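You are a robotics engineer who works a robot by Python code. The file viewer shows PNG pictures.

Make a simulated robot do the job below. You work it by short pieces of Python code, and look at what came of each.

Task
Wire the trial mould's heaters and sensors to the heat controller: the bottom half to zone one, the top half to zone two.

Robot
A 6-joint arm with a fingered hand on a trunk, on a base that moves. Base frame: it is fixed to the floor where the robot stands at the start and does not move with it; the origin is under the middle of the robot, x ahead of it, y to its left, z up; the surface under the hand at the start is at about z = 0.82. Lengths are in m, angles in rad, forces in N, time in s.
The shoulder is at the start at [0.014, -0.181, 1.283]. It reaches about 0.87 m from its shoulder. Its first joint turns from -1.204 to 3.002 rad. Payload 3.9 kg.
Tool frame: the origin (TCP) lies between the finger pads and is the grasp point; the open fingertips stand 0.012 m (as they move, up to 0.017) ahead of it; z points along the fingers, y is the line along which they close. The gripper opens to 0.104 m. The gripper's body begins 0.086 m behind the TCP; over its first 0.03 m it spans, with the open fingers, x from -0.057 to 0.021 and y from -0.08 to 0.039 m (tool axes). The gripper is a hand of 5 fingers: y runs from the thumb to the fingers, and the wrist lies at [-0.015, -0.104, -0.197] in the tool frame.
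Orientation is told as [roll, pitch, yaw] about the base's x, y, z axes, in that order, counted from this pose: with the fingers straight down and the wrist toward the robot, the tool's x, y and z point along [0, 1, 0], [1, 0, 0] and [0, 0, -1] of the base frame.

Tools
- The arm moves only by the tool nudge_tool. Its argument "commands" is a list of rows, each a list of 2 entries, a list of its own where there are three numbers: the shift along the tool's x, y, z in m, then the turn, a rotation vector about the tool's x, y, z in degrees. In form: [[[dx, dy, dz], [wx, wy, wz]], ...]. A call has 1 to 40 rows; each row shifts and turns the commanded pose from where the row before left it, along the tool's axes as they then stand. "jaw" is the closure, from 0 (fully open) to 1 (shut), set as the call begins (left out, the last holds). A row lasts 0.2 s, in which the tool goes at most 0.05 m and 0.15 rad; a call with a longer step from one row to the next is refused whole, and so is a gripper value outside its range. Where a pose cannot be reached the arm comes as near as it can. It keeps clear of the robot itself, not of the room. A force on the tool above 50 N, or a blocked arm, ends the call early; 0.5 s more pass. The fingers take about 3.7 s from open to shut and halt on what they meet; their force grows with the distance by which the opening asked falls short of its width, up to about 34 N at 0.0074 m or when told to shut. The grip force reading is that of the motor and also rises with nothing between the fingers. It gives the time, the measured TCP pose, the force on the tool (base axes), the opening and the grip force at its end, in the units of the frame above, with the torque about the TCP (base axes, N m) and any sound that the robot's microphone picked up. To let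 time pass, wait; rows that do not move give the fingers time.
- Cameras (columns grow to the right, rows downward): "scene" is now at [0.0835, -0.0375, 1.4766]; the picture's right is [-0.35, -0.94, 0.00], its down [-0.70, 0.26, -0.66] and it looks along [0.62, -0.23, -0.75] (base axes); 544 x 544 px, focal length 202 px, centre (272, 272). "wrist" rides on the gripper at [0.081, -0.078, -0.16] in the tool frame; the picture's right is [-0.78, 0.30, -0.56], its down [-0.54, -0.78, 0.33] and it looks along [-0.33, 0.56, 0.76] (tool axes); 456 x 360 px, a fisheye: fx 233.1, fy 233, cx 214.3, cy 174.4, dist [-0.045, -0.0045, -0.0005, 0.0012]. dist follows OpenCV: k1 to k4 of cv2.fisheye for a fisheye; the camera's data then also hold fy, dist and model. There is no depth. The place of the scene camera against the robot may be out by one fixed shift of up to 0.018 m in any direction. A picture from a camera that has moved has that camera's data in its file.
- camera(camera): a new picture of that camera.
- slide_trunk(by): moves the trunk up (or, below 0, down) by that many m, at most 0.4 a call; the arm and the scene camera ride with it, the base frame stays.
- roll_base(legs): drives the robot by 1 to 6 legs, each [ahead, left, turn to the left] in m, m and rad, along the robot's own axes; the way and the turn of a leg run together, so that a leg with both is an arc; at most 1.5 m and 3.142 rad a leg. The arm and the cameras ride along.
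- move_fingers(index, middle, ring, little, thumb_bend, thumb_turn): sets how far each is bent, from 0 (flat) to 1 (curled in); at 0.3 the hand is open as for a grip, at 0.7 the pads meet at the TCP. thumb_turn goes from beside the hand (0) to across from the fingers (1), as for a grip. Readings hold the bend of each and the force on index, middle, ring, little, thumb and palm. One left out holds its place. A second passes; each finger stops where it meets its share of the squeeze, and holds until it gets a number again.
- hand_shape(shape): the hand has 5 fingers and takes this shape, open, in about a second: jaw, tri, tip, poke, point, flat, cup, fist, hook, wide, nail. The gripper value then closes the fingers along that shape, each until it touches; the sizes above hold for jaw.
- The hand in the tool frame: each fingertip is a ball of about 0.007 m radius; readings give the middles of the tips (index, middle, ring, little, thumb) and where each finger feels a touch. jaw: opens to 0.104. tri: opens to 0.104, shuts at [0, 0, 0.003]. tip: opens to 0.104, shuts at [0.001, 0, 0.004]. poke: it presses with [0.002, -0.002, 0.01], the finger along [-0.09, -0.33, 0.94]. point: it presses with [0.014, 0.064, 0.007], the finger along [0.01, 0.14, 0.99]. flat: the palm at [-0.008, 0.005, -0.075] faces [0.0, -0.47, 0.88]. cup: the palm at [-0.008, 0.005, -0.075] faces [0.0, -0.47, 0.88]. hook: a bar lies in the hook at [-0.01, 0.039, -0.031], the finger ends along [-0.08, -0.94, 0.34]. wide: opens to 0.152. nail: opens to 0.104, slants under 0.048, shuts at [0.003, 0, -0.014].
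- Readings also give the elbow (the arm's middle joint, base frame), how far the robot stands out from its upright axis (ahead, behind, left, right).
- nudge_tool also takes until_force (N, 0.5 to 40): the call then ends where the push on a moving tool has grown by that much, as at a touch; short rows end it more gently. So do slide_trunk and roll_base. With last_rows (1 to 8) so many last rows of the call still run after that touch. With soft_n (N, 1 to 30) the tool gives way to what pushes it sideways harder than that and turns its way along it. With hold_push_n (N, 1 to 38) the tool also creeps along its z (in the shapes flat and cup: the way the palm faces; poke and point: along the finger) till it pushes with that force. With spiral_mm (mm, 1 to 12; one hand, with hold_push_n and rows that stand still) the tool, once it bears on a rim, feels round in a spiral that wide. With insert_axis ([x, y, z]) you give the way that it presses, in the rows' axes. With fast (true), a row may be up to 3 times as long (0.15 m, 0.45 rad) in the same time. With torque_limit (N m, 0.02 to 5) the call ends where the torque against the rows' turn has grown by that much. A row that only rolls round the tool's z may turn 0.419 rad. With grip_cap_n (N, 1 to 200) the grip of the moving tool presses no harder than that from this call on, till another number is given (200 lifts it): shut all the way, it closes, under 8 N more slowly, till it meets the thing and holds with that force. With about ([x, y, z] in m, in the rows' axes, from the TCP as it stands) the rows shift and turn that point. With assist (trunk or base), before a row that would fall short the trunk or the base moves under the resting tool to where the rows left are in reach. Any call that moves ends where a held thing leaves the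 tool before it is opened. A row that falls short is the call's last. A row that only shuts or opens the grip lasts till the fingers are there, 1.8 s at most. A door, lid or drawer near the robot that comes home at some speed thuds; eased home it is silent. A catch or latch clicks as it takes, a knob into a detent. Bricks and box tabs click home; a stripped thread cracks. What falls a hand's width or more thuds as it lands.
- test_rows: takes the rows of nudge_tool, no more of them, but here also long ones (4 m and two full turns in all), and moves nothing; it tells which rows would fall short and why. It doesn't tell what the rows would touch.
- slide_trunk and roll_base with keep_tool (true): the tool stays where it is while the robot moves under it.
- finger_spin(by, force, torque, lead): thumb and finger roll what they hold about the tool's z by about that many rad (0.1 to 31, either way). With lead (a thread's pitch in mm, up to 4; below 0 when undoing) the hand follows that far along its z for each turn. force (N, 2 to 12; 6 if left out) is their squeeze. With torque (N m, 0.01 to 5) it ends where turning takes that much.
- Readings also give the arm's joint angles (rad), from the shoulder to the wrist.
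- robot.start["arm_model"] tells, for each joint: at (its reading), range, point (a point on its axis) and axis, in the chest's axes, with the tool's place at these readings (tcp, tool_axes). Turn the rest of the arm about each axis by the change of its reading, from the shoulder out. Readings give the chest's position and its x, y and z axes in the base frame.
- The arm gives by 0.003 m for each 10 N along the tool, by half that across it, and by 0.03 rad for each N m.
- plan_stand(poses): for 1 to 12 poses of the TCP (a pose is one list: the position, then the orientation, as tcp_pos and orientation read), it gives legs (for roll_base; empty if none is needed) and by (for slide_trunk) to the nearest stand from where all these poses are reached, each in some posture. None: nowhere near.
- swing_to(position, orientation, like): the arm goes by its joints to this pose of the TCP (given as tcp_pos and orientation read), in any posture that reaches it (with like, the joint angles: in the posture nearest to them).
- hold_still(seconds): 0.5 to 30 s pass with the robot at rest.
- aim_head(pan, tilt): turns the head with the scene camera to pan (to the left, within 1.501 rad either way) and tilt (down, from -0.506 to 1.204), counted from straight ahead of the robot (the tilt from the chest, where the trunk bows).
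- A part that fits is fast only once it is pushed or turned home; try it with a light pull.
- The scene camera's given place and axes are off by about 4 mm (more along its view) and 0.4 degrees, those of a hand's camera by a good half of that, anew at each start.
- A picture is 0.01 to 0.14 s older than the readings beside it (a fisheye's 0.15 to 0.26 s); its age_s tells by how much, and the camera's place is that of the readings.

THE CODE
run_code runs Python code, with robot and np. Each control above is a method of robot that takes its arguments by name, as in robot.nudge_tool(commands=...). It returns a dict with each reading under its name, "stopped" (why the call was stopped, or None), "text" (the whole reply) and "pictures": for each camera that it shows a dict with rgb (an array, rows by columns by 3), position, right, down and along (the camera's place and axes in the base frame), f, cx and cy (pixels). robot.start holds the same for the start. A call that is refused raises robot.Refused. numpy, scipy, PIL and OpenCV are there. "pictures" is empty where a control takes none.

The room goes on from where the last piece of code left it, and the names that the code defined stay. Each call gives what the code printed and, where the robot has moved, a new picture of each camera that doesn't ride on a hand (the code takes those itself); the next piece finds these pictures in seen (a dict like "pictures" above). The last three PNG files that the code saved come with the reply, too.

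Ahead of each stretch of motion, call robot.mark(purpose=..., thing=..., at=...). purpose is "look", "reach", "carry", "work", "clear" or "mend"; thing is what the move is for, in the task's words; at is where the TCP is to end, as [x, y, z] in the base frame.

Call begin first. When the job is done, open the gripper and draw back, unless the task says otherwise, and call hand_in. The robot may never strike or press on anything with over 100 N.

Request:
begin()

```text
The code runs in /workdir/runs/start0.
t: 0.0
tcp_pos: [0.4064, -0.3063, 1.1639]
orientation: [0.001, -0.001, 0.0]
force: [0.1, -0.4, 0.0]
ft_torque: [0.03, 0.02, -0.02]
gripper_width: 0.1038
grip_force: 0.1
shape: jaw
bend: [0.3, 0.3, 0.3, 0.3, 0.3, 0.97]
finger forces: [0.0, 0.1, 0.1, 0.0, 0.1, 0.0]
fingertips: [[0.0057, 0.0579, 0.0034], [-0.0111, 0.0592, 0.004], [-0.0279, 0.059, 0.0003], [-0.0429, 0.0573, -0.0187], [-0.0007, -0.0596, 0.002]]
joint angles: [-0.026, 2.124, 0.0, 2.053, -1.473, 0.724, -2.503]
elbow: [0.0487, -0.4611, 1.4559]
trunk travel left (down, up): [-0.386, 0.071]
robot x, y, heading: [-0.0028, 0.0016, 0.001]
stands out: [0.482, 0.284, 0.284, 0.547]
chest position: [-0.0252, -0.0049, 1.2826]
chest axes: [[0.9999, 0.0001, -0.0149], [0.0, 1.0, 0.0035], [0.0149, -0.0035, 0.9999]]
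head pan, tilt: [-0.356, 0.831]
at 0 s; pictures: scene
```

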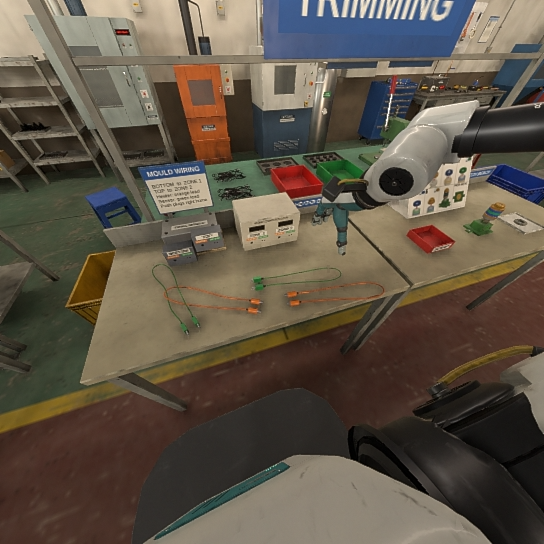

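```python
from PIL import Image
import cv2, json
print(robot.start.keys())
for k,v in robot.start.items():
    if k not in('pictures','text'): print(k,v)
p=robot.start['pictures']['scene']
print({k:v for k,v in p.items() if k!='rgb'})
def crop(p,x0,y0,x1,y1,s,name):
    im=Image.fromarray(p['rgb'] if isinstance(p,dict) else p).crop((x0,y0,x1,y1)).resize((int((x1-x0)*s),int((y1-y0)*s)),Image.BICUBIC); im.save(name)
crop(p,130,150,330,350,5,'a.png')
r=robot.camera(camera='wrist')
w=r['pictures']['wrist']
print({k:v for k,v in w.items() if k!='rgb'})
crop(w,0,0,456,360,2.5,'b.png')
```

```text
dict_keys(['stopped', 'text', 't', 'tcp_pos', 'orientation', 'force', 'ft_torque', 'gripper_width', 'grip_force', 'shape', 'bend', 'finger forces', 'fingertips', 'joint angles', 'elbow', 'trunk travel left (down, up)', 'robot x, y, heading', 'stands out', 'chest position', 'chest axes', 'head pan, tilt', 'pictures', 'arm_model'])
stopped None
t 0.0
tcp_pos [0.4064, -0.3063, 1.1639]
orientation [0.001, -0.001, 0.0]
force [0.1, -0.4, 0.0]
ft_torque [0.03, 0.02, -0.02]
gripper_width 0.1038
grip_force 0.1
shape jaw
bend [0.3, 0.3, 0.3, 0.3, 0.3, 0.97]
finger forces [0.0, 0.1, 0.1, 0.0, 0.1, 0.0]
fingertips [[0.0057, 0.0579, 0.0034], [-0.0111, 0.0592, 0.004], [-0.0279, 0.059, 0.0003], [-0.0429, 0.0573, -0.0187], [-0.0007, -0.0596, 0.002]]
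joint angles [-0.026, 2.124, 0.0, 2.053, -1.473, 0.724, -2.503]
elbow [0.0487, -0.4611, 1.4559]
trunk travel left (down, up) [-0.386, 0.071]
robot x, y, heading [-0.0028, 0.0016, 0.001]
stands out [0.482, 0.284, 0.284, 0.547]
chest position [-0.0252, -0.0049, 1.2826]
chest axes [[0.9999, 0.0001, -0.0149], [0.0, 1.0, 0.0035], [0.0149, -0.0035, 0.9999]]
head pan, tilt [-0.356, 0.831]
arm_model {'at': [-0.02653, 2.12372, 0.0, 2.05233, -1.47271, 0.72361, -2.50298], 'range': [[-1.15192, 2.96706], [-0.40143, 2.56563], [0.0, 0.0], [0.03491, 2.51327], [-2.86234, 2.86234], [-2.00713, 2.00713], [-3.00197, 3.00197]], 'point': [[0.0397, -0.107, 0.0014], [0.0397, -0.1767, 0.0017], [0.0411, -0.261, 0.0541], [0.0741, -0.4578, 0.1756], [0.1736, -0.4421, 0.1633], [0.3258, -0.3117, 0.0852], [0.3596, -0.3119, 0.0418]], 'axis': [[-0.0001, -1.0, 0.0035], [-0.9997, 0.0001, 0.0264], [0.0, 0.0, 0.0], [0.0225, 0.5281, 0.8489], [0.8796, 0.3931, -0.2679], [-0.4707, 0.8008, -0.3704], [0.6136, -0.0046, -0.7896]], 'slides': [False, False, False, False, False, False, False], 'tcp': [0.4332, -0.2978, -0.1106], 'tool_axes': [[0.0, 1.0, -0.0058], [0.9999, 0.0001, 0.0148], [0.0148, -0.0058, -0.9999]]}
{'position': array([ 0.0835, -0.0375,  1.4766]), 'right': array([-0.3492, -0.9371,  0.0019]), 'down': array([-0.7018,  0.2602, -0.6632]), 'along': array([ 0.6209, -0.2329, -0.7485]), 'f': 202.5, 'cx': 272.0, 'cy': 272.0, 'age_s': 0.02}
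{'position': array([ 0.327 , -0.2253,  1.3214]), 'right': array([ 0.2958, -0.7777,  0.5547]), 'down': array([-0.7779, -0.5332, -0.3326]), 'along': array([ 0.5544, -0.3332, -0.7627]), 'f': 233.1, 'cx': 214.3, 'cy': 174.4, 'fy': 233.0, 'dist': array([-0.045 , -0.0045, -0.0005,  0.0012]), 'model': 'fisheye', 'age_s': 0.194}
at 0 s; pictures: a.png, b.png
```

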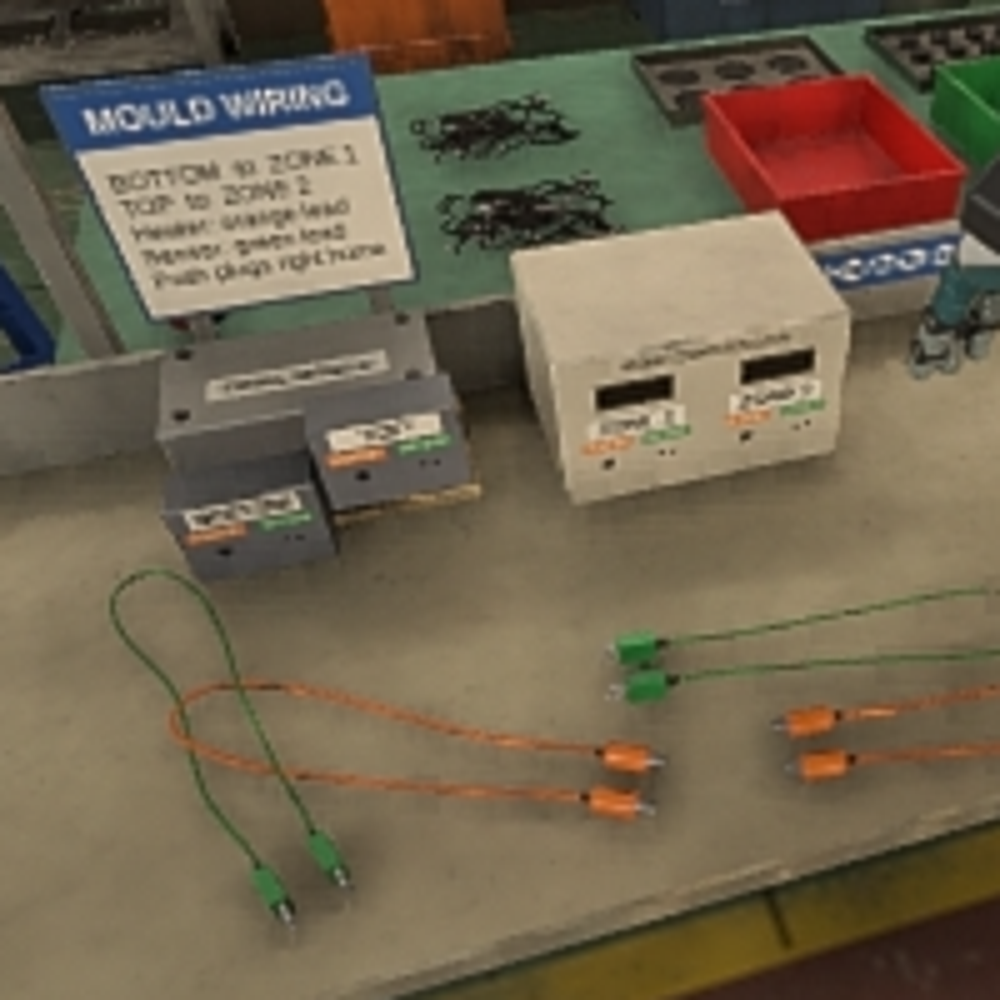

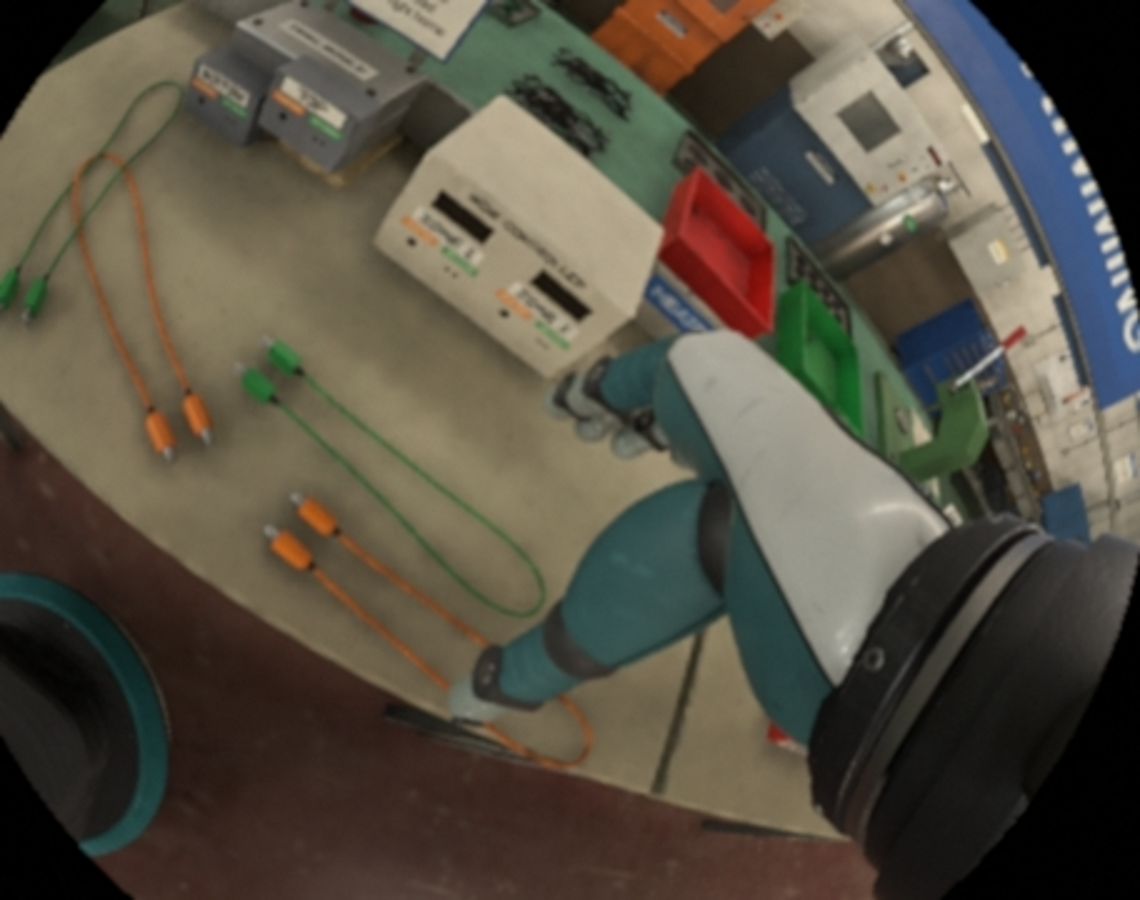

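```python
from scipy.spatial.transform import Rotation as Rot
from scipy.optimize import least_squares
R0=np.array([[0,1,0],[1,0,0],[0,0,-1.]]).T
def ori2R(o): return Rot.from_euler('xyz',o).as_matrix()@R0
def R2ori(R): return Rot.from_matrix(R@R0.T).as_euler('xyz')
def ray(p,u,v):
    x=(u-p['cx'])/p['f']; y=(v-p['cy'])/p.get('fy',p['f'])
    if p.get('model')=='fisheye':
        td=np.hypot(x,y); k=p['dist']; t=td
        for i in range(30):
            t=t-(t*(1+k[0]*t**2+k[1]*t**4+k[2]*t**6+k[3]*t**8)-td)/(1+3*k[0]*t**2+5*k[1]*t**4+7*k[2]*t**6+9*k[3]*t**8)
        d=np.array([np.sin(t)*x/max(td,1e-9),np.sin(t)*y/max(td,1e-9),np.cos(t)])
    else: d=np.array([x,y,1.])
    d=d[0]*np.array(p['right'])+d[1]*np.array(p['down'])+d[2]*np.array(p['along'])
    return d/np.linalg.norm(d)
def proj(p,X):
    X=np.atleast_2d(X)-np.array(p['position'])
    c=np.stack([X@p['right'],X@p['down'],X@p['along']],-1)
    if p.get('model')=='fisheye':
        r=np.hypot(c[...,0],c[...,1]); t=np.arctan2(r,c[...,2]); k=p['dist']
        td=t*(1+k[0]*t**2+k[1]*t**4+k[2]*t**6+k[3]*t**8); s=td/np.maximum(r,1e-12)
        return np.stack([p['cx']+p['f']*s*c[...,0],p['cy']+p['fy']*s*c[...,1]],-1)
    return np.stack([p['cx']+p['f']*c[...,0]/c[...,2],p['cy']+p['f']*c[...,1]/c[...,2]],-1)
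def onz(p,u,v,z):
    d=ray(p,u,v); o=np.array(p['position']); return o+d*(z-o[2])/d[2]
def tri(obs):
    A=np.zeros((3,3));b=np.zeros(3)
    for p,u,v in obs:
        d=ray(p,u,v);M=np.eye(3)-np.outer(d,d);A+=M;b+=M@p['position']
    X=np.linalg.solve(A,b)
    return X,[np.round(proj(p,X)[0]-[u,v],2) for p,u,v in obs]
from PIL import ImageDraw
def zoom(p,x0,y0,x1,y1,s,name,step=10,pts=None):
    a=p['rgb'] if isinstance(p,dict) else p
    im=Image.fromarray(a).crop((x0,y0,x1,y1)).resize((int((x1-x0)*s),int((y1-y0)*s)),Image.BICUBIC)
    d=ImageDraw.Draw(im)
    for x in range((x0+step-1)//step*step,x1,step):
        X=(x-x0+.5)*s; d.line([(X,0),(X,8)],fill=(255,255,0)); d.text((X+2,8),str(x),fill=(255,255,0))
    for y in range((y0+step-1)//step*step,y1,step):
        Y=(y-y0+.5)*s; d.line([(0,Y),(8,Y)],fill=(255,255,0)); d.text((10,Y-4),str(y),fill=(255,255,0))
    if pts is not None:
        for u,v in pts:
            X=(u-x0+.5)*s;Y=(v-y0+.5)*s; d.ellipse([X-2,Y-2,X+2,Y+2],outline=(255,0,255))
    im.save(name)
S0=p; W0=w
zoom(S0,155,205,235,275,13,'a.png')
zoom(S0,230,190,310,260,13,'b.png')
zoom(W0,60,0,280,160,5,'c.png')
np.set_printoptions(precision=4,suppress=True)
```

```text
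at 0 s; pictures: a.png, b.png, c.png
```

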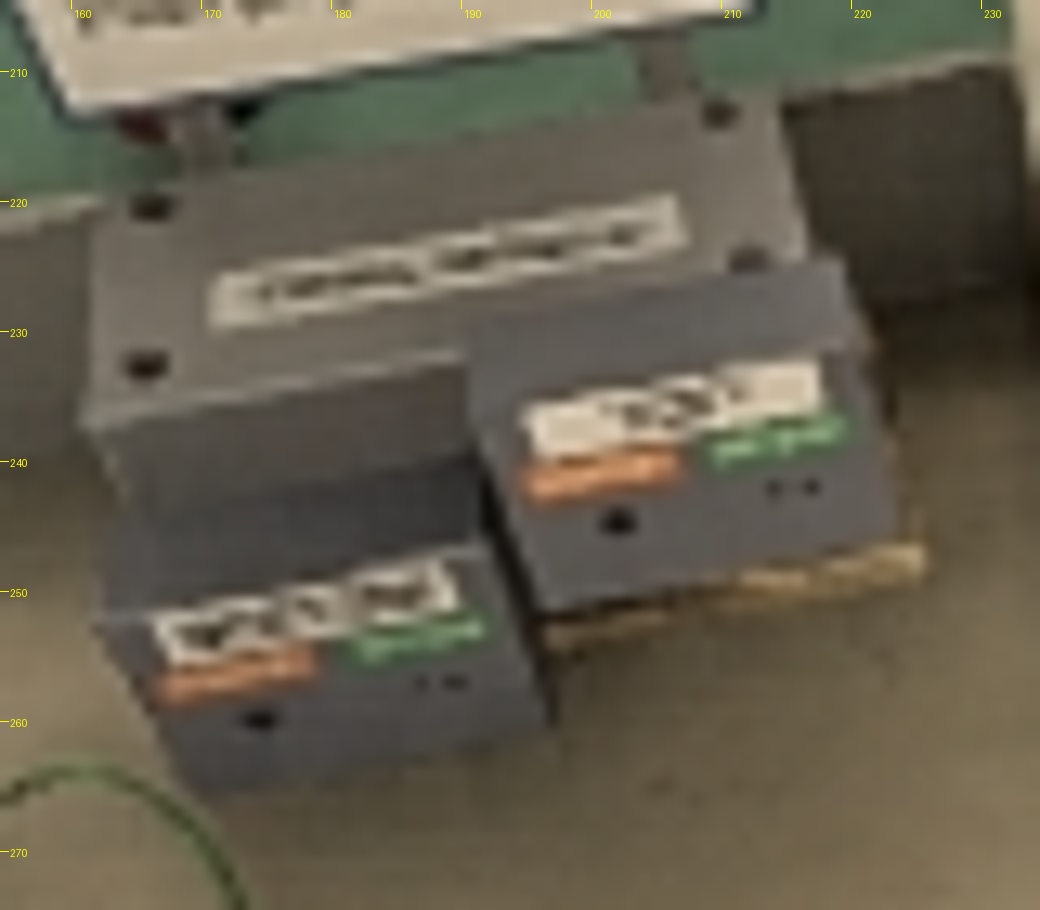

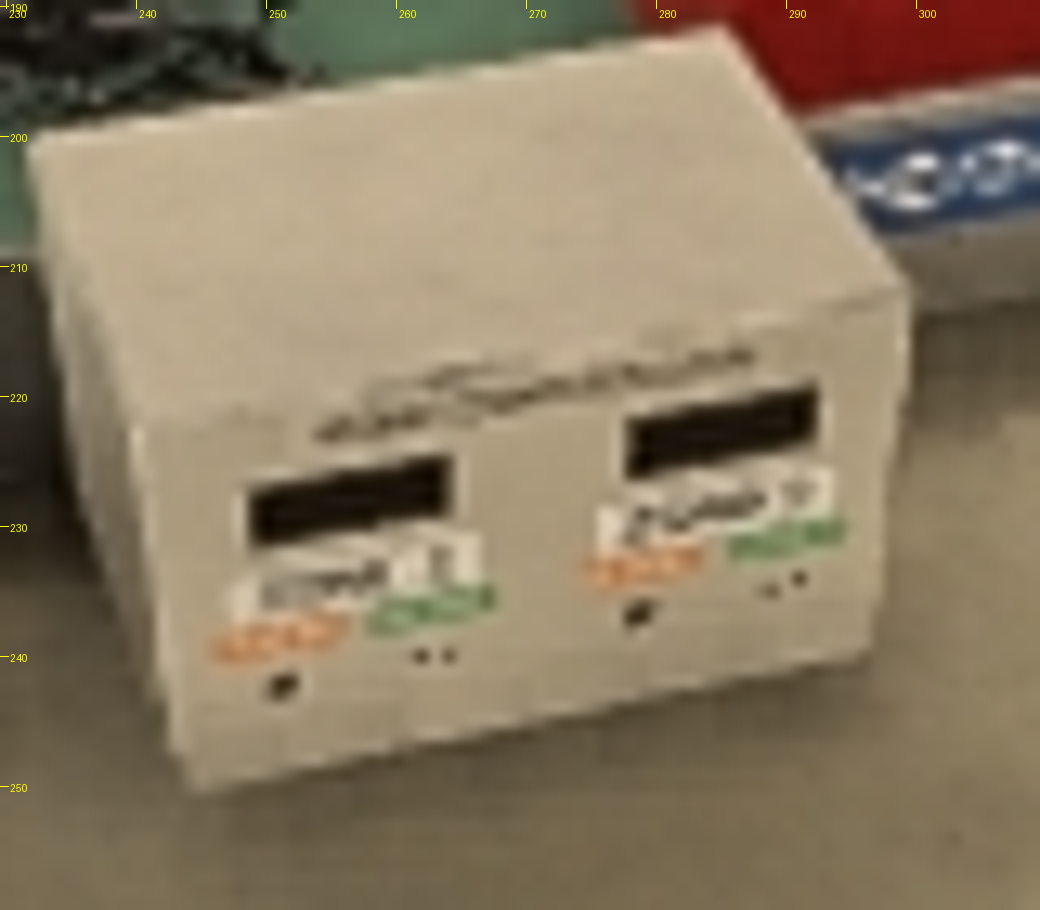

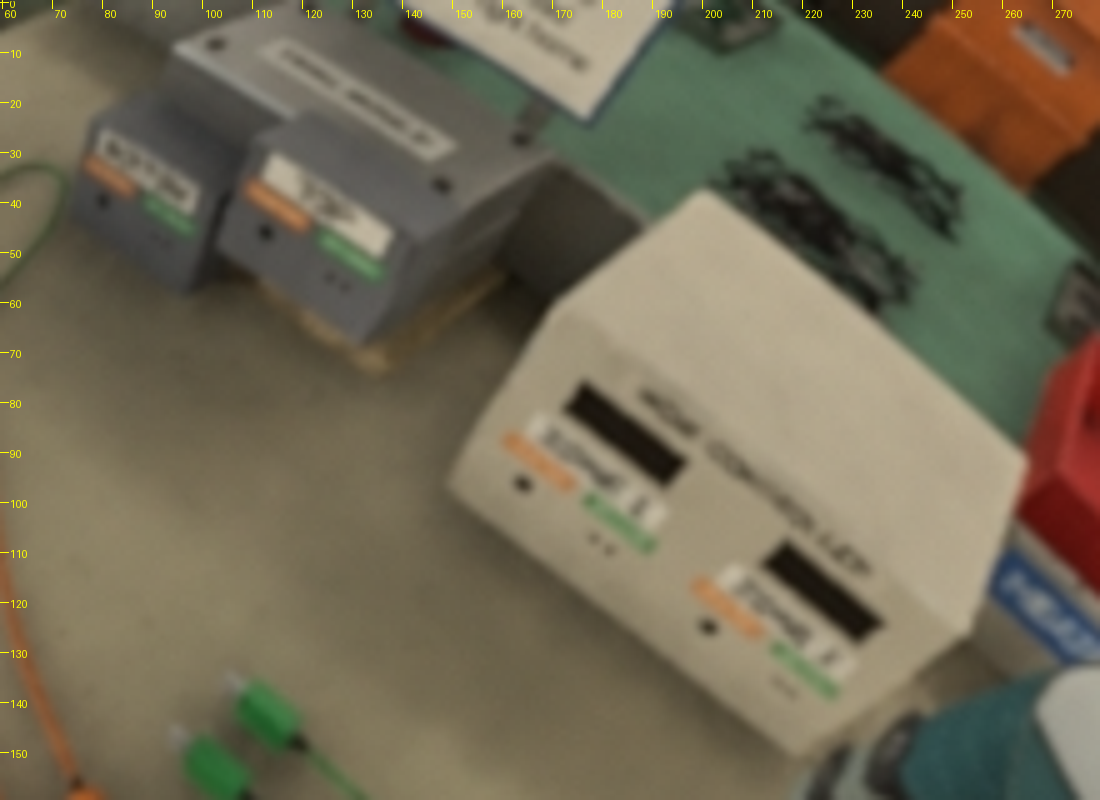

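```python
def z13(X,Y,x0,y0,s): return (x0+X/s-.5,y0+Y/s-.5)
obs={
'BH':[(S0,*z13(260,720,155,205,13)),(W0,*z13(104,202,60,0,5))],
'BS':[(S0,*z13(440,683,155,205,13)),(W0,*z13(162,243,60,0,5))],
'TH':[(S0,*z13(618,521,155,205,13)),(W0,*z13(266,233,60,0,5))],
'TS':[(S0,*z13(793,488,155,205,13)),(W0,*z13(338,283,60,0,5))],
'1H':[(S0,*z13(283,686,230,190,13)),(W0,*z13(522,484,60,0,5))],
'1S':[(S0,*z13(434,656,230,190,13)),(W0,*z13(602,544,60,0,5))],
'2H':[(S0,*z13(638,614,230,190,13)),(W0,*z13(709,627,60,0,5))],
'2S':[(S0,*z13(785,585,230,190,13)),(W0,*z13(784,687,60,0,5))],
'cBL':[(S0,*z13(190,795,230,190,13)),(W0,*z13(447,487,60,0,5))],
'cBR':[(S0,*z13(872,652,230,190,13)),(W0,*z13(793,757,60,0,5))],
'cTL':[(S0,*z13(136,428,230,190,13)),(W0,*z13(556,305,60,0,5))],
'cTR':[(S0,*z13(912,285,230,190,13)),(W0,*z13(969,633,60,0,5))],
'cTLb':[(S0,*z13(28,138,230,190,13)),(W0,*z13(703,188,60,0,5))],
'cTRb':[(S0,*z13(726,26,230,190,13)),(W0,*z13(1029,460,60,0,5))],
}
for k,o in obs.items(): print(k,*tri(o))
zoom(S0,140,255,280,345,8,'a.png')
zoom(S0,240,255,390,320,8,'b.png')
zoom(W0,0,90,150,240,7,'c.png')
```

```text
BH [0.8141 0.1403 0.8441] [array([0.8 , 1.36]), array([ 0.85, -1.93])]
BS [0.809  0.0814 0.8458] [array([0.84, 1.41]), array([ 0.88, -2.11])]
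TH [0.8052 0.0094 0.8995] [array([0.75, 1.43]), array([ 1.01, -2.13])]
TS [ 0.8012 -0.0477  0.9003] [array([0.74, 1.38]), array([ 0.98, -2.16])]
1H [ 0.7814 -0.2016  0.8707] [array([0.8 , 1.14]), array([ 0.62, -2.16])]
1S [ 0.7789 -0.2569  0.8706] [array([0.82, 1.06]), array([ 0.49, -2.15])]
2H [ 0.7639 -0.3289  0.8816] [array([0.87, 0.92]), array([ 0.27, -2.1 ])]
2S [ 0.7449 -0.3762  0.8968] [array([0.82, 0.72]), array([ 0.06, -1.84])]
cBL [ 0.7908 -0.1653  0.8233] [array([0.72, 0.97]), array([ 0.48, -1.85])]
cBR [ 0.7319 -0.4064  0.8693] [array([0.79, 0.5 ]), array([-0.17, -1.56])]
cTL [ 0.7903 -0.1632  0.979 ] [array([0.72, 1.71]), array([ 1.42, -2.59])]
cTR [ 0.7381 -0.4092  1.0103] [array([0.92, 1.2 ]), array([ 0.57, -2.53])]
cTLb [ 0.9917 -0.1717  0.9718] [array([0.32, 1.65]), array([ 1.57, -1.7 ])]
cTRb [ 0.9772 -0.4447  0.9734] [array([0.19, 1.69]), array([ 1.67, -1.67])]
at 0 s; pictures: a.png, b.png, c.png
```

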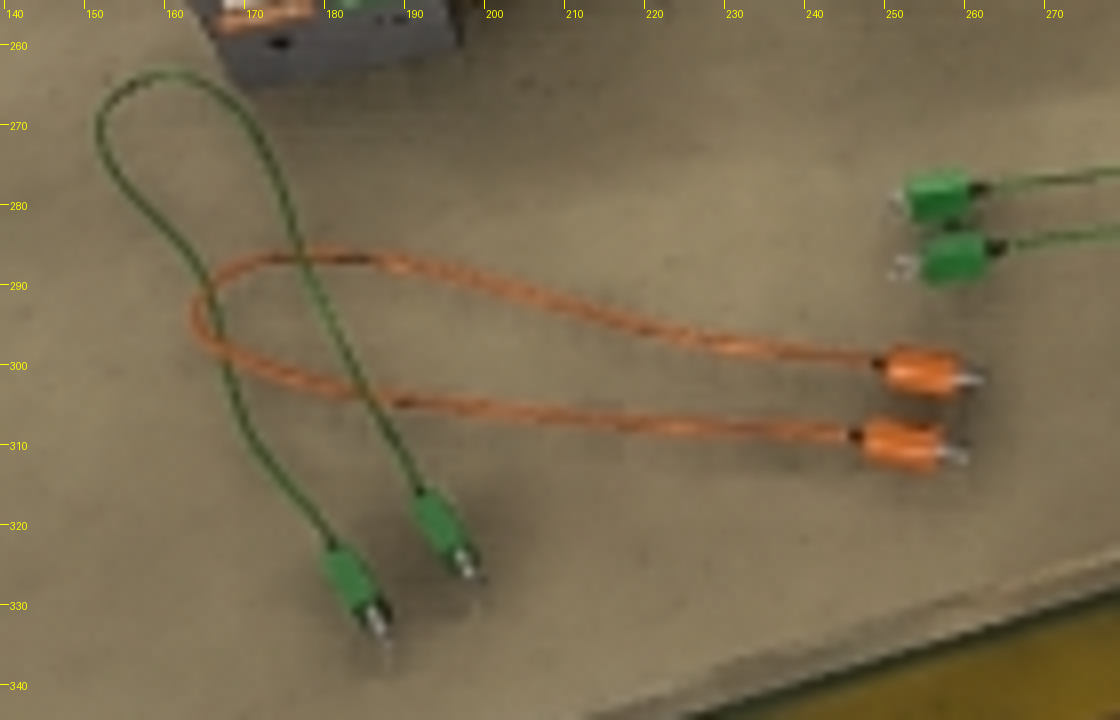

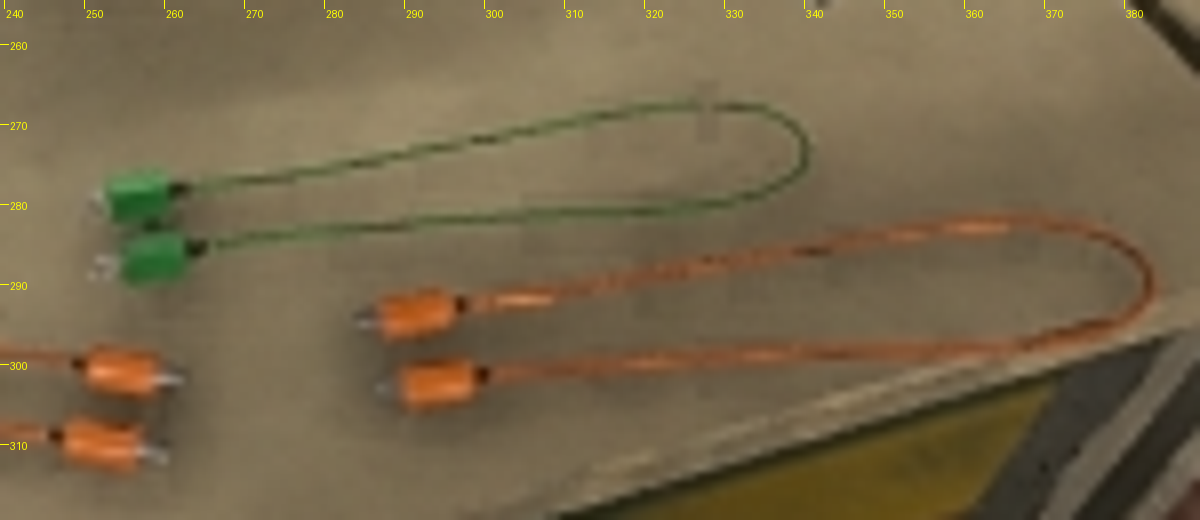

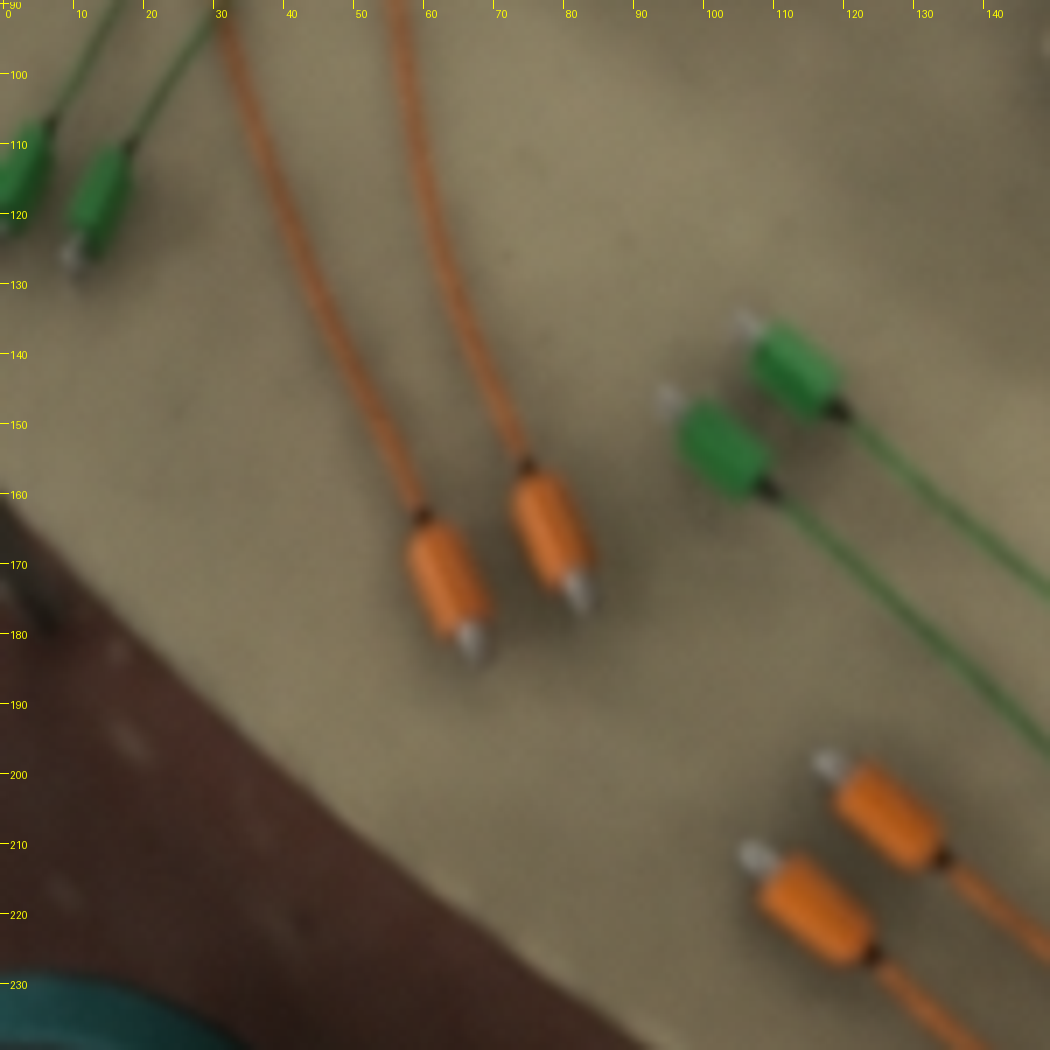

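```python
def A(X,Y): return z13(X,Y,140,255,8)
def B(X,Y): return z13(X,Y,240,255,8)
def C(X,Y): return z13(X,Y,0,90,7)
pl={'G1a':(A(333,545),A(370,608),C(52,125),C(0,228)),'G1b':(A(422,492),A(458,548),C(130,148),C(80,250)),
'O1a':(A(885,365),A(955,377),C(530,472),C(572,575)),'O1b':(A(862,437),A(937,451),C(427,522),C(466,626)),
'G2a':(A(970,190),A(905,200),C(832,405),C(762,340)),'G2b':(A(986,251),A(920,262),C(760,483),C(686,415)),
'O2a':(B(455,306),B(380,318),C(935,852),C(845,778)),'O2b':(B(476,377),B(400,386),C(866,948),C(775,870))}
for k,(a,b,c,d) in pl.items():
    a=onz(S0,*a,.83);b=onz(S0,*b,.83);c=onz(W0,*c,.83);d=onz(W0,*d,.83)
    print(k,(a+b)/2,round(np.linalg.norm(a-b),4),round(np.degrees(np.arctan2(*(b-a)[1::-1]))),'|',(c+d)/2,round(np.linalg.norm(c-d),4),round(np.degrees(np.arctan2(*(d-c)[1::-1]))))
for n,uv in {'cBL':z13(190,795,230,190,13),'cBR':z13(872,652,230,190,13),'mBL':z13(195,800,155,205,13),'mBR':z13(553,722,155,205,13),'board':z13(926,575,155,205,13),'tblFL':(81,381),'tblFR':(410,286),'tblBL':(115,248),'G1loop':A(160,75),'O1loop':A(195,310),'G2loop':B(808,150),'O2loop':B(1152,280)}.items(): print(n,onz(S0,*uv,.82))
for n,uv in {'cBL':z13(447,487,60,0,5),'cBR':z13(793,757,60,0,5),'mBR':z13(185,297,60,0,5),'board':z13(378,378,60,0,5)}.items(): print(n,onz(W0,*uv,.82))
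# multi-frame average
def avg(cam,n=8):
    fr=[robot.camera(camera=cam)['pictures'][cam] for i in range(n)]
    q=dict(fr[-1]); q['rgb']=np.clip(np.mean([f['rgb'].astype(float) for f in fr],0)+.5,0,255).astype(np.uint8); 
    q['sd']=np.std([f['rgb'].astype(float) for f in fr],0).mean()
    return q
S0a=avg('scene'); print(S0a['sd'])
zoom(S0a,172,308,208,342,28,'a.png',5)
zoom(S0a,240,270,276,316,24,'b.png',5)
print(robot.camera(camera='scene')['text'])
```

```text
G1a [0.491  0.1347 0.83  ] 0.038 -161 | [0.4792 0.1252 0.83  ] 0.0435 -161
G1b [0.5053 0.0961 0.83  ] 0.0356 -161 | [0.4926 0.088  0.83  ] 0.0424 -161
O1a [ 0.506  -0.1255  0.83  ] 0.0342 -122 | [ 0.4997 -0.1291  0.83  ] 0.0374 -123
O1b [ 0.4714 -0.105   0.83  ] 0.0355 -122 | [ 0.4657 -0.1093  0.83  ] 0.0365 -123
G2a [ 0.6063 -0.166   0.83  ] 0.034 81 | [ 0.5943 -0.1689  0.83  ] 0.0341 81
G2b [ 0.5654 -0.1612  0.83  ] 0.0335 82 | [ 0.5552 -0.1632  0.83  ] 0.0347 82
O2a [ 0.4882 -0.2716  0.83  ] 0.0377 81 | [ 0.4809 -0.2721  0.83  ] 0.0367 82
O2b [ 0.4483 -0.2643  0.83  ] 0.0365 78 | [ 0.4427 -0.2662  0.83  ] 0.0367 80
cBL [ 0.8021 -0.1645  0.82  ]
cBR [ 0.7895 -0.4343  0.82  ]
mBL [0.8196 0.1728 0.82  ]
mBR [0.8156 0.0537 0.82  ]
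board [ 0.8461 -0.085   0.82  ]
tblFL [0.423  0.4316 0.82  ]
tblFR [ 0.3604 -0.7442  0.82  ]
tblBL [1.0369 0.4151 0.82  ]
G1loop [0.8492 0.2143 0.82  ]
O1loop [0.6716 0.1988 0.82  ]
G2loop [ 0.5187 -0.5163  0.82  ]
O2loop [ 0.3837 -0.6302  0.82  ]
cBL [ 0.7869 -0.1674  0.82  ]
cBR [ 0.7713 -0.4286  0.82  ]
mBR [0.7969 0.0461 0.82  ]
board [ 0.8286 -0.0881  0.82  ]
0.6899181748353694
taken
at 0 s; pictures: a.png, b.png
```

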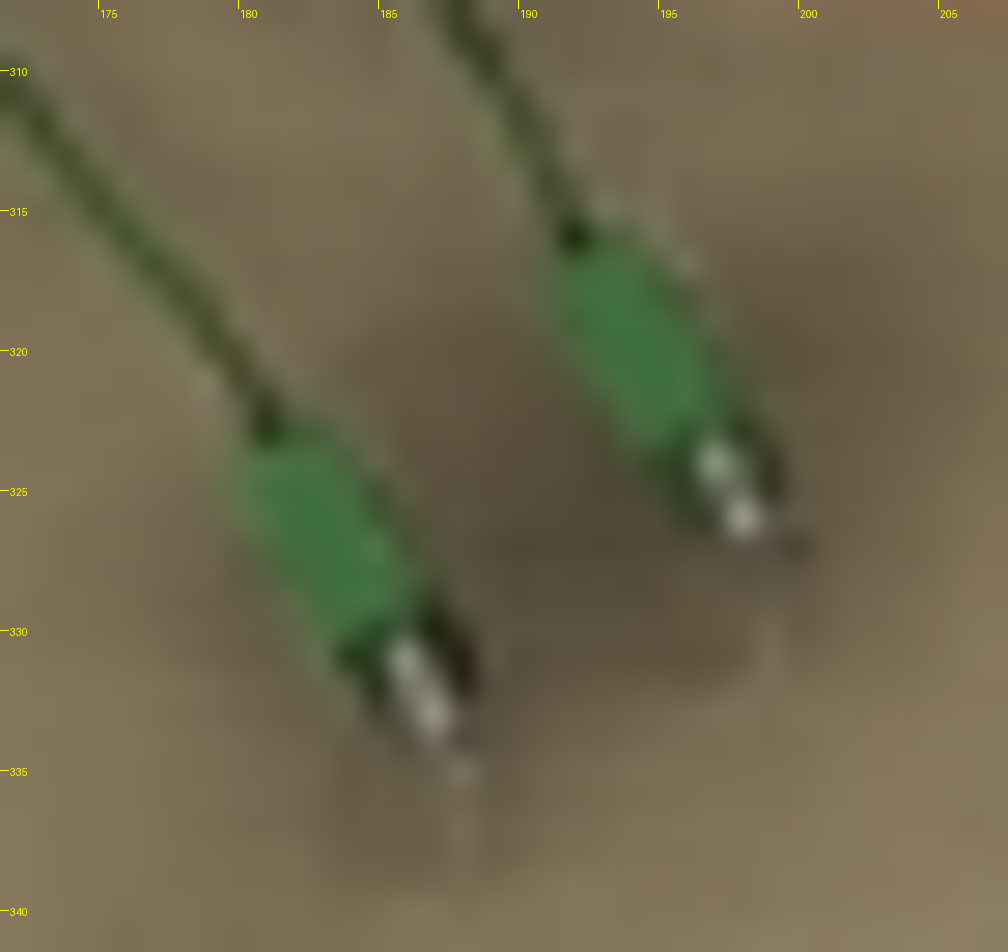

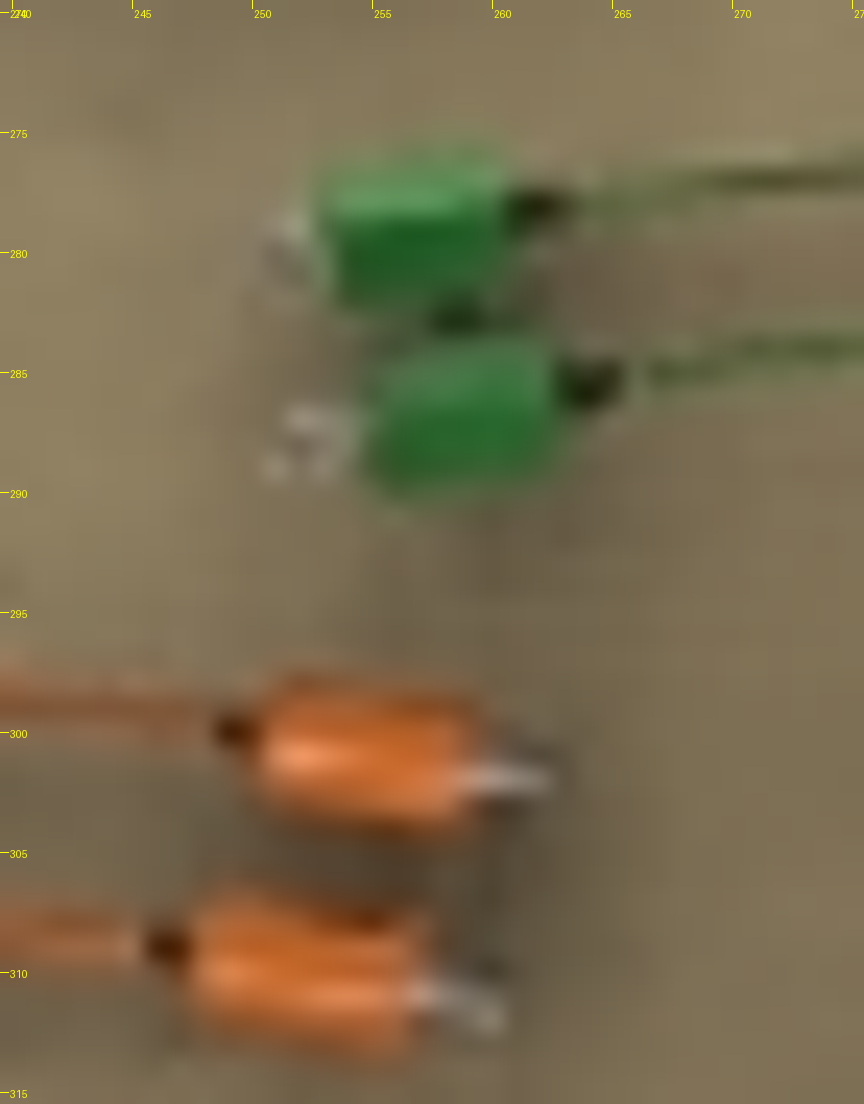

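```python
AM=robot.start['arm_model']
q_at=np.array(AM['at']); JI=[0,1,3,4,5,6]
qlo=np.array(AM['range'])[:,0]; qhi=np.array(AM['range'])[:,1]
JP=np.array(AM['point']); JA=np.array(AM['axis']); 
def rod(a,t):
    a=a/np.linalg.norm(a);K=np.array([[0,-a[2],a[1]],[a[2],0,-a[0]],[-a[1],a[0],0]]);return np.eye(3)+np.sin(t)*K+(1-np.cos(t))*K@K
def fk(q,chest):
    cp,cR=chest
    R=cR.copy();t=cp.copy();pts=[];axs=[]
    for i in JI:
        P=R@JP[i]+t; a=R@JA[i]; a/=np.linalg.norm(a); pts.append(P);axs.append(a)
        Ri=rod(a,q[i]-q_at[i]); R=Ri@R; t=Ri@(t-P)+P
    return R@np.array(AM['tcp'])+t, R@np.array(AM['tool_axes']).T, np.array(pts),np.array(axs)
def chest_of(r): return np.array(r['chest position']),np.array(r['chest axes']).T
def ik(P,R,q0,chest,it=60):
    q=np.array(q0,float)
    for k in range(it):
        p,Rq,pts,axs=fk(q,chest)
        e=np.r_[P-p,0.3*Rot.from_matrix(R@Rq.T).as_rotvec()]
        if np.linalg.norm(e)<2e-4: break
        J=np.r_[np.cross(axs,p-pts).T,0.3*axs.T]
        dq=J.T@np.linalg.solve(J@J.T+1e-4*np.eye(6),e)
        dq*=min(1,0.4/np.abs(dq).max())
        q[JI]+=dq; q=np.clip(q,qlo,qhi)
    return q,np.linalg.norm(e)
def allik(P,R,chest,n=30):
    rs=np.random.RandomState(0);out=[]
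    for i in range(n):
        q,e=ik(P,R,qlo+(qhi-qlo)*rs.rand(7),chest)
        if e<1e-3 and not any(np.abs(q-o).max()<.1 for o in out): out.append(q)
    return out
ch0=chest_of(robot.start)
print(fk(q_at,ch0)[:3])
def Rtool(pin_deg,lean=0,roll=0):
    # plug axis a (horizontal) ; tool x toward pin; lean back about y; roll about plug axis
    a=np.array([np.cos(np.radians(pin_deg)),np.sin(np.radians(pin_deg)),0]);z=np.array([0,0,-1.]);y=np.cross(z,a)
    l=np.radians(lean)
    R=np.c_[a*np.cos(l)-z*np.sin(l),y,z*np.cos(l)+a*np.sin(l)]
    return rod(a,np.radians(roll))@R
T={'O2a':([.484,-.272,.832],81),'O2b':([.445,-.265,.832],80),'G2a':([.6,-.168,.832],81),'O1a':([.503,-.127,.832],-122),'O1b':([.468,-.107,.832],-122),'G1a':([.485,.13,.832],-161),
'BH':([.79,.14,.845],-3),'TH':([.785,.01,.9],-3),'1H':([.77,-.2,.865],-3),'2S':([.76,-.39,.865],-3)}
poses=[list(P)+list(R2ori(Rtool(a))) for P,a in T.values()]
print(robot.plan_stand(poses=poses))
for dx,dy,dz in [(0,0,0),(.08,.1,-.1),(.08,.2,-.15)]:
    ch=(ch0[0]+[dx,dy,dz],ch0[1]);print('---',dx,dy,dz)
    for k,(P,a) in T.items():
        print(k,[np.round(q[JI],2).tolist() for q in allik(np.array(P),Rtool(a),ch,14)])
```

```text
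(array([ 0.4063, -0.3023,  1.1645]), array([[-0.0001,  1.    , -0.0001],
       [ 1.    ,  0.0001, -0.0023],
       [-0.0023, -0.0001, -1.    ]]), array([[ 0.0145, -0.1119,  1.283 ],
       [ 0.0145, -0.1816,  1.2831],
       [ 0.0515, -0.4633,  1.4555],
       [ 0.1508, -0.4476,  1.4417],
       [ 0.3018, -0.3169,  1.3618],
       [ 0.335 , -0.3169,  1.3179]]))
{'stopped': None, 'text': 'legs: None\nby: None', 'legs': None, 'by': None, 'pictures': {}}
--- 0 0 0
O2a [[0.13, 0.09, 1.77, -0.02, -1.24, 0.18], [0.13, 0.48, 1.69, -2.79, 1.17, -2.91]]
O2b [[0.01, 0.07, 1.9, -0.05, -1.26, 0.2], [0.02, 0.53, 1.84, -2.8, 1.19, -2.81]]
G2a [[0.49, -0.17, 1.24, -0.29, -1.09, 0.24]]
O1a [[1.05, 0.07, 0.21, -2.81, 1.82, 0.47], [0.97, -0.11, 0.49, 0.34, -1.96, -2.42]]
O1b []
G1a [[0.77, -0.29, 0.62, -2.71, 1.49, 1.39]]
BH []
TH []
1H []
2S []
--- 0.08 0.1 -0.1
O2a [[-0.2, 0.86, 2.19, 0.48, -1.25, 0.65], [-0.17, 1.28, 1.93, -2.27, 0.94, -2.51]]
O2b [[-0.52, 1.79, 2.08, -2.43, 0.66, -1.84]]
G2a [[0.34, 0.08, 1.84, -0.01, -1.52, 0.15], [0.34, 0.5, 1.76, -2.76, 1.43, -2.91]]
O1a []
O1b []
G1a []
BH []
TH []
1H []
2S []
--- 0.08 0.2 -0.15
O2a []
O2b []
G2a [[0.38, 0.46, 1.84, 0.35, -1.56, 0.25], [-0.87, 2.49, 1.55, -1.55, 0.1, -2.12], [0.4, 0.8, 1.63, -2.45, 1.36, -2.95]]
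O1a []
O1b []
G1a []
BH []
TH []
1H []
2S []
at 0 s; pictures: scene
```

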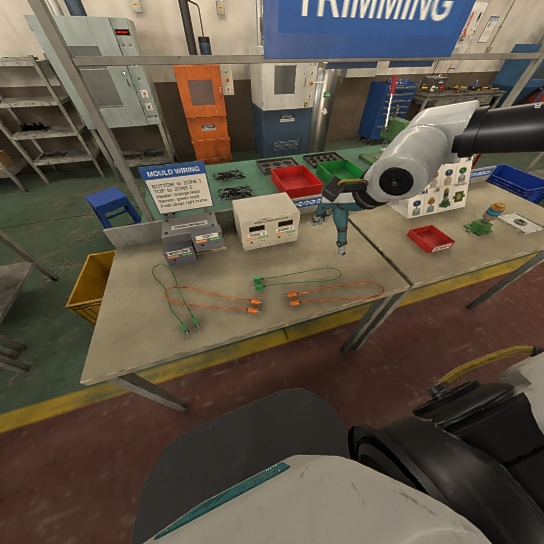

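```python
import time
def rodv(a,t):
    K=np.zeros(a.shape[:-1]+(3,3));K[...,0,1]=-a[...,2];K[...,0,2]=a[...,1];K[...,1,0]=a[...,2];K[...,1,2]=-a[...,0];K[...,2,0]=-a[...,1];K[...,2,1]=a[...,0]
    return np.eye(3)+np.sin(t)[:,None,None]*K+(1-np.cos(t))[:,None,None]*K@K
JAn=JA/np.maximum(np.linalg.norm(JA,axis=1,keepdims=True),1e-9)
def fkv(Q):
    n=len(Q);R=np.tile(np.eye(3),(n,1,1));t=np.zeros((n,3));pts=[];axs=[]
    for i in JI:
        P=R@JP[i]+t;a=R@JAn[i];pts.append(P);axs.append(a)
        Ri=rodv(a,Q[:,i]-q_at[i]);R=Ri@R;t=np.einsum('nij,nj->ni',Ri,t-P)+P
    return R@np.array(AM['tcp'])+t,R@np.array(AM['tool_axes']).T,np.stack(pts,1),np.stack(axs,1)
def ikv(P,R,Q,it=50):
    Q=Q.copy()
    for k in range(it):
        p,Rq,pts,axs=fkv(Q)
        e=np.c_[P-p,0.3*Rot.from_matrix(R@Rq.transpose(0,2,1)).as_rotvec()]
        J=np.concatenate([np.cross(axs,p[:,None]-pts),0.3*axs],2).transpose(0,2,1)
        dq=np.einsum('nij,ni->nj',J,np.linalg.solve(J@J.transpose(0,2,1)+1e-4*np.eye(6),e[...,None])[...,0])
        dq*=np.minimum(1,0.4/np.maximum(np.abs(dq).max(1,keepdims=True),1e-9))
        Q[:,JI]+=dq;Q=np.clip(Q,qlo,qhi)
    return Q,np.linalg.norm(e,axis=1),pts
def chest_at(dx,dy,dz,h=0):
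    Rz=rod(np.array([0,0,1.]),h);return Rz@ch0[0]+[dx,dy,dz],Rz@ch0[1]
def sols(P,R,ch,n=40):
    rs=np.random.RandomState(1);Q=qlo+(qhi-qlo)*rs.rand(n,7);Q[:,0]=rs.uniform(-.5,1.5,n)
    Q,e,pts=ikv(np.tile(ch[1].T@(np.array(P)-ch[0]),(n,1)),np.tile(ch[1].T@R,(n,1,1)),Q)
    out=[]
    for q in Q[e<1e-3]:
        if not any(np.abs(q-o).max()<.1 for o in out): out.append(q)
    return out
t0=time.time()
for st in [(.17,.1,0,0),(.17,.1,-.12,0),(.17,-.1,-.05,.6)]:
  for lean in (30,):
    ch=chest_at(*st);print('---',st,lean)
    for k,(P,a) in T.items():
        print(k,[np.round(q[JI],2).tolist() for q in sols(P,Rtool(a,lean),ch)])
print(time.time()-t0)
for z in (.2,.3,.4,.8): print(z,onz(W0,67,292,z),onz(W0,40,243,z),onz(S0,290,389,z),onz(S0,200,425,z),onz(S0,250,404,z))
```

```text
--- (0.17, 0.1, 0, 0) 30
O2a [[-0.87, 1.24, 1.93, 0.58, -0.06, 1.11], [-0.78, 1.15, 1.67, -0.7, 0.22, 2.32]]
O2b []
G2a [[-0.15, 0.5, 1.93, 0.73, -0.94, 0.44]]
O1a []
O1b []
G1a []
BH []
TH [[0.58, -0.36, 1.3, 2.11, 1.49, -1.33]]
1H [[0.49, -0.08, 1.15, -0.8, -1.25, 1.94], [0.46, 0.14, 1.43, 2.6, 1.42, -1.42]]
2S [[0.52, 0.3, 1.04, -0.42, -1.09, 1.83]]
--- (0.17, 0.1, -0.12, 0) 30
O2a []
O2b []
G2a [[-0.15, 0.79, 2.2, 0.8, -1.05, 0.79], [-0.87, 2.41, 2.17, 2.56, 0.52, 0.21], [-0.11, 1.04, 1.85, -1.92, 0.8, -2.64], [-0.89, 2.13, 1.84, -1.35, -0.24, -2.4]]
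O1a []
O1b []
G1a []
BH []
TH []
1H [[0.59, -0.1, 1.4, -0.77, -1.51, 1.7], [0.57, 0.17, 1.66, 2.64, 1.7, -1.6]]
2S [[0.59, 0.35, 1.33, -0.32, -1.41, 1.65]]
--- (0.17, -0.1, -0.05, 0.6) 30
O2a []
O2b []
G2a [[-0.68, 0.56, 2.33, -0.08, -0.89, 1.49]]
O1a []
O1b []
G1a [[0.42, -0.05, 1.3, -2.38, 1.88, 2.22]]
BH []
TH [[0.71, -0.23, 1.0, -0.99, -1.81, 2.36], [0.68, -0.09, 1.39, 2.17, 1.96, -1.12]]
1H [[0.28, 0.14, 1.61, -0.7, -1.83, 2.17]]
2S [[-0.25, 0.86, 1.9, 0.05, -1.77, 2.59], [-0.24, 1.29, 1.79, -2.67, 1.64, -0.47], [-0.93, 1.81, 2.02, 0.67, -1.35, -2.81], [-0.97, 2.16, 1.7, -2.1, 1.05, 0.18]]
0.6212694644927979
0.2 [ 0.1443 -0.2469  0.2   ] [ 0.2813 -0.0368  0.2   ] [ 0.2915 -0.2246  0.2   ] [0.3028 0.2656 0.2   ] [0.3012 0.0041 0.2   ]
0.3 [ 0.1606 -0.245   0.3   ] [ 0.2854 -0.0536  0.3   ] [ 0.2752 -0.21    0.3   ] [0.2857 0.2419 0.3   ] [0.2841 0.0009 0.3   ]
0.4 [ 0.1769 -0.2431  0.4   ] [ 0.2894 -0.0704  0.4   ] [ 0.2589 -0.1953  0.4   ] [0.2685 0.2181 0.4   ] [ 0.2671 -0.0024  0.4   ]
0.8 [ 0.2421 -0.2354  0.8   ] [ 0.3057 -0.1376  0.8   ] [ 0.1937 -0.1367  0.8   ] [0.1997 0.1232 0.8   ] [ 0.1989 -0.0154  0.8   ]
at 0 s; pictures: none, as the robot has not moved
```

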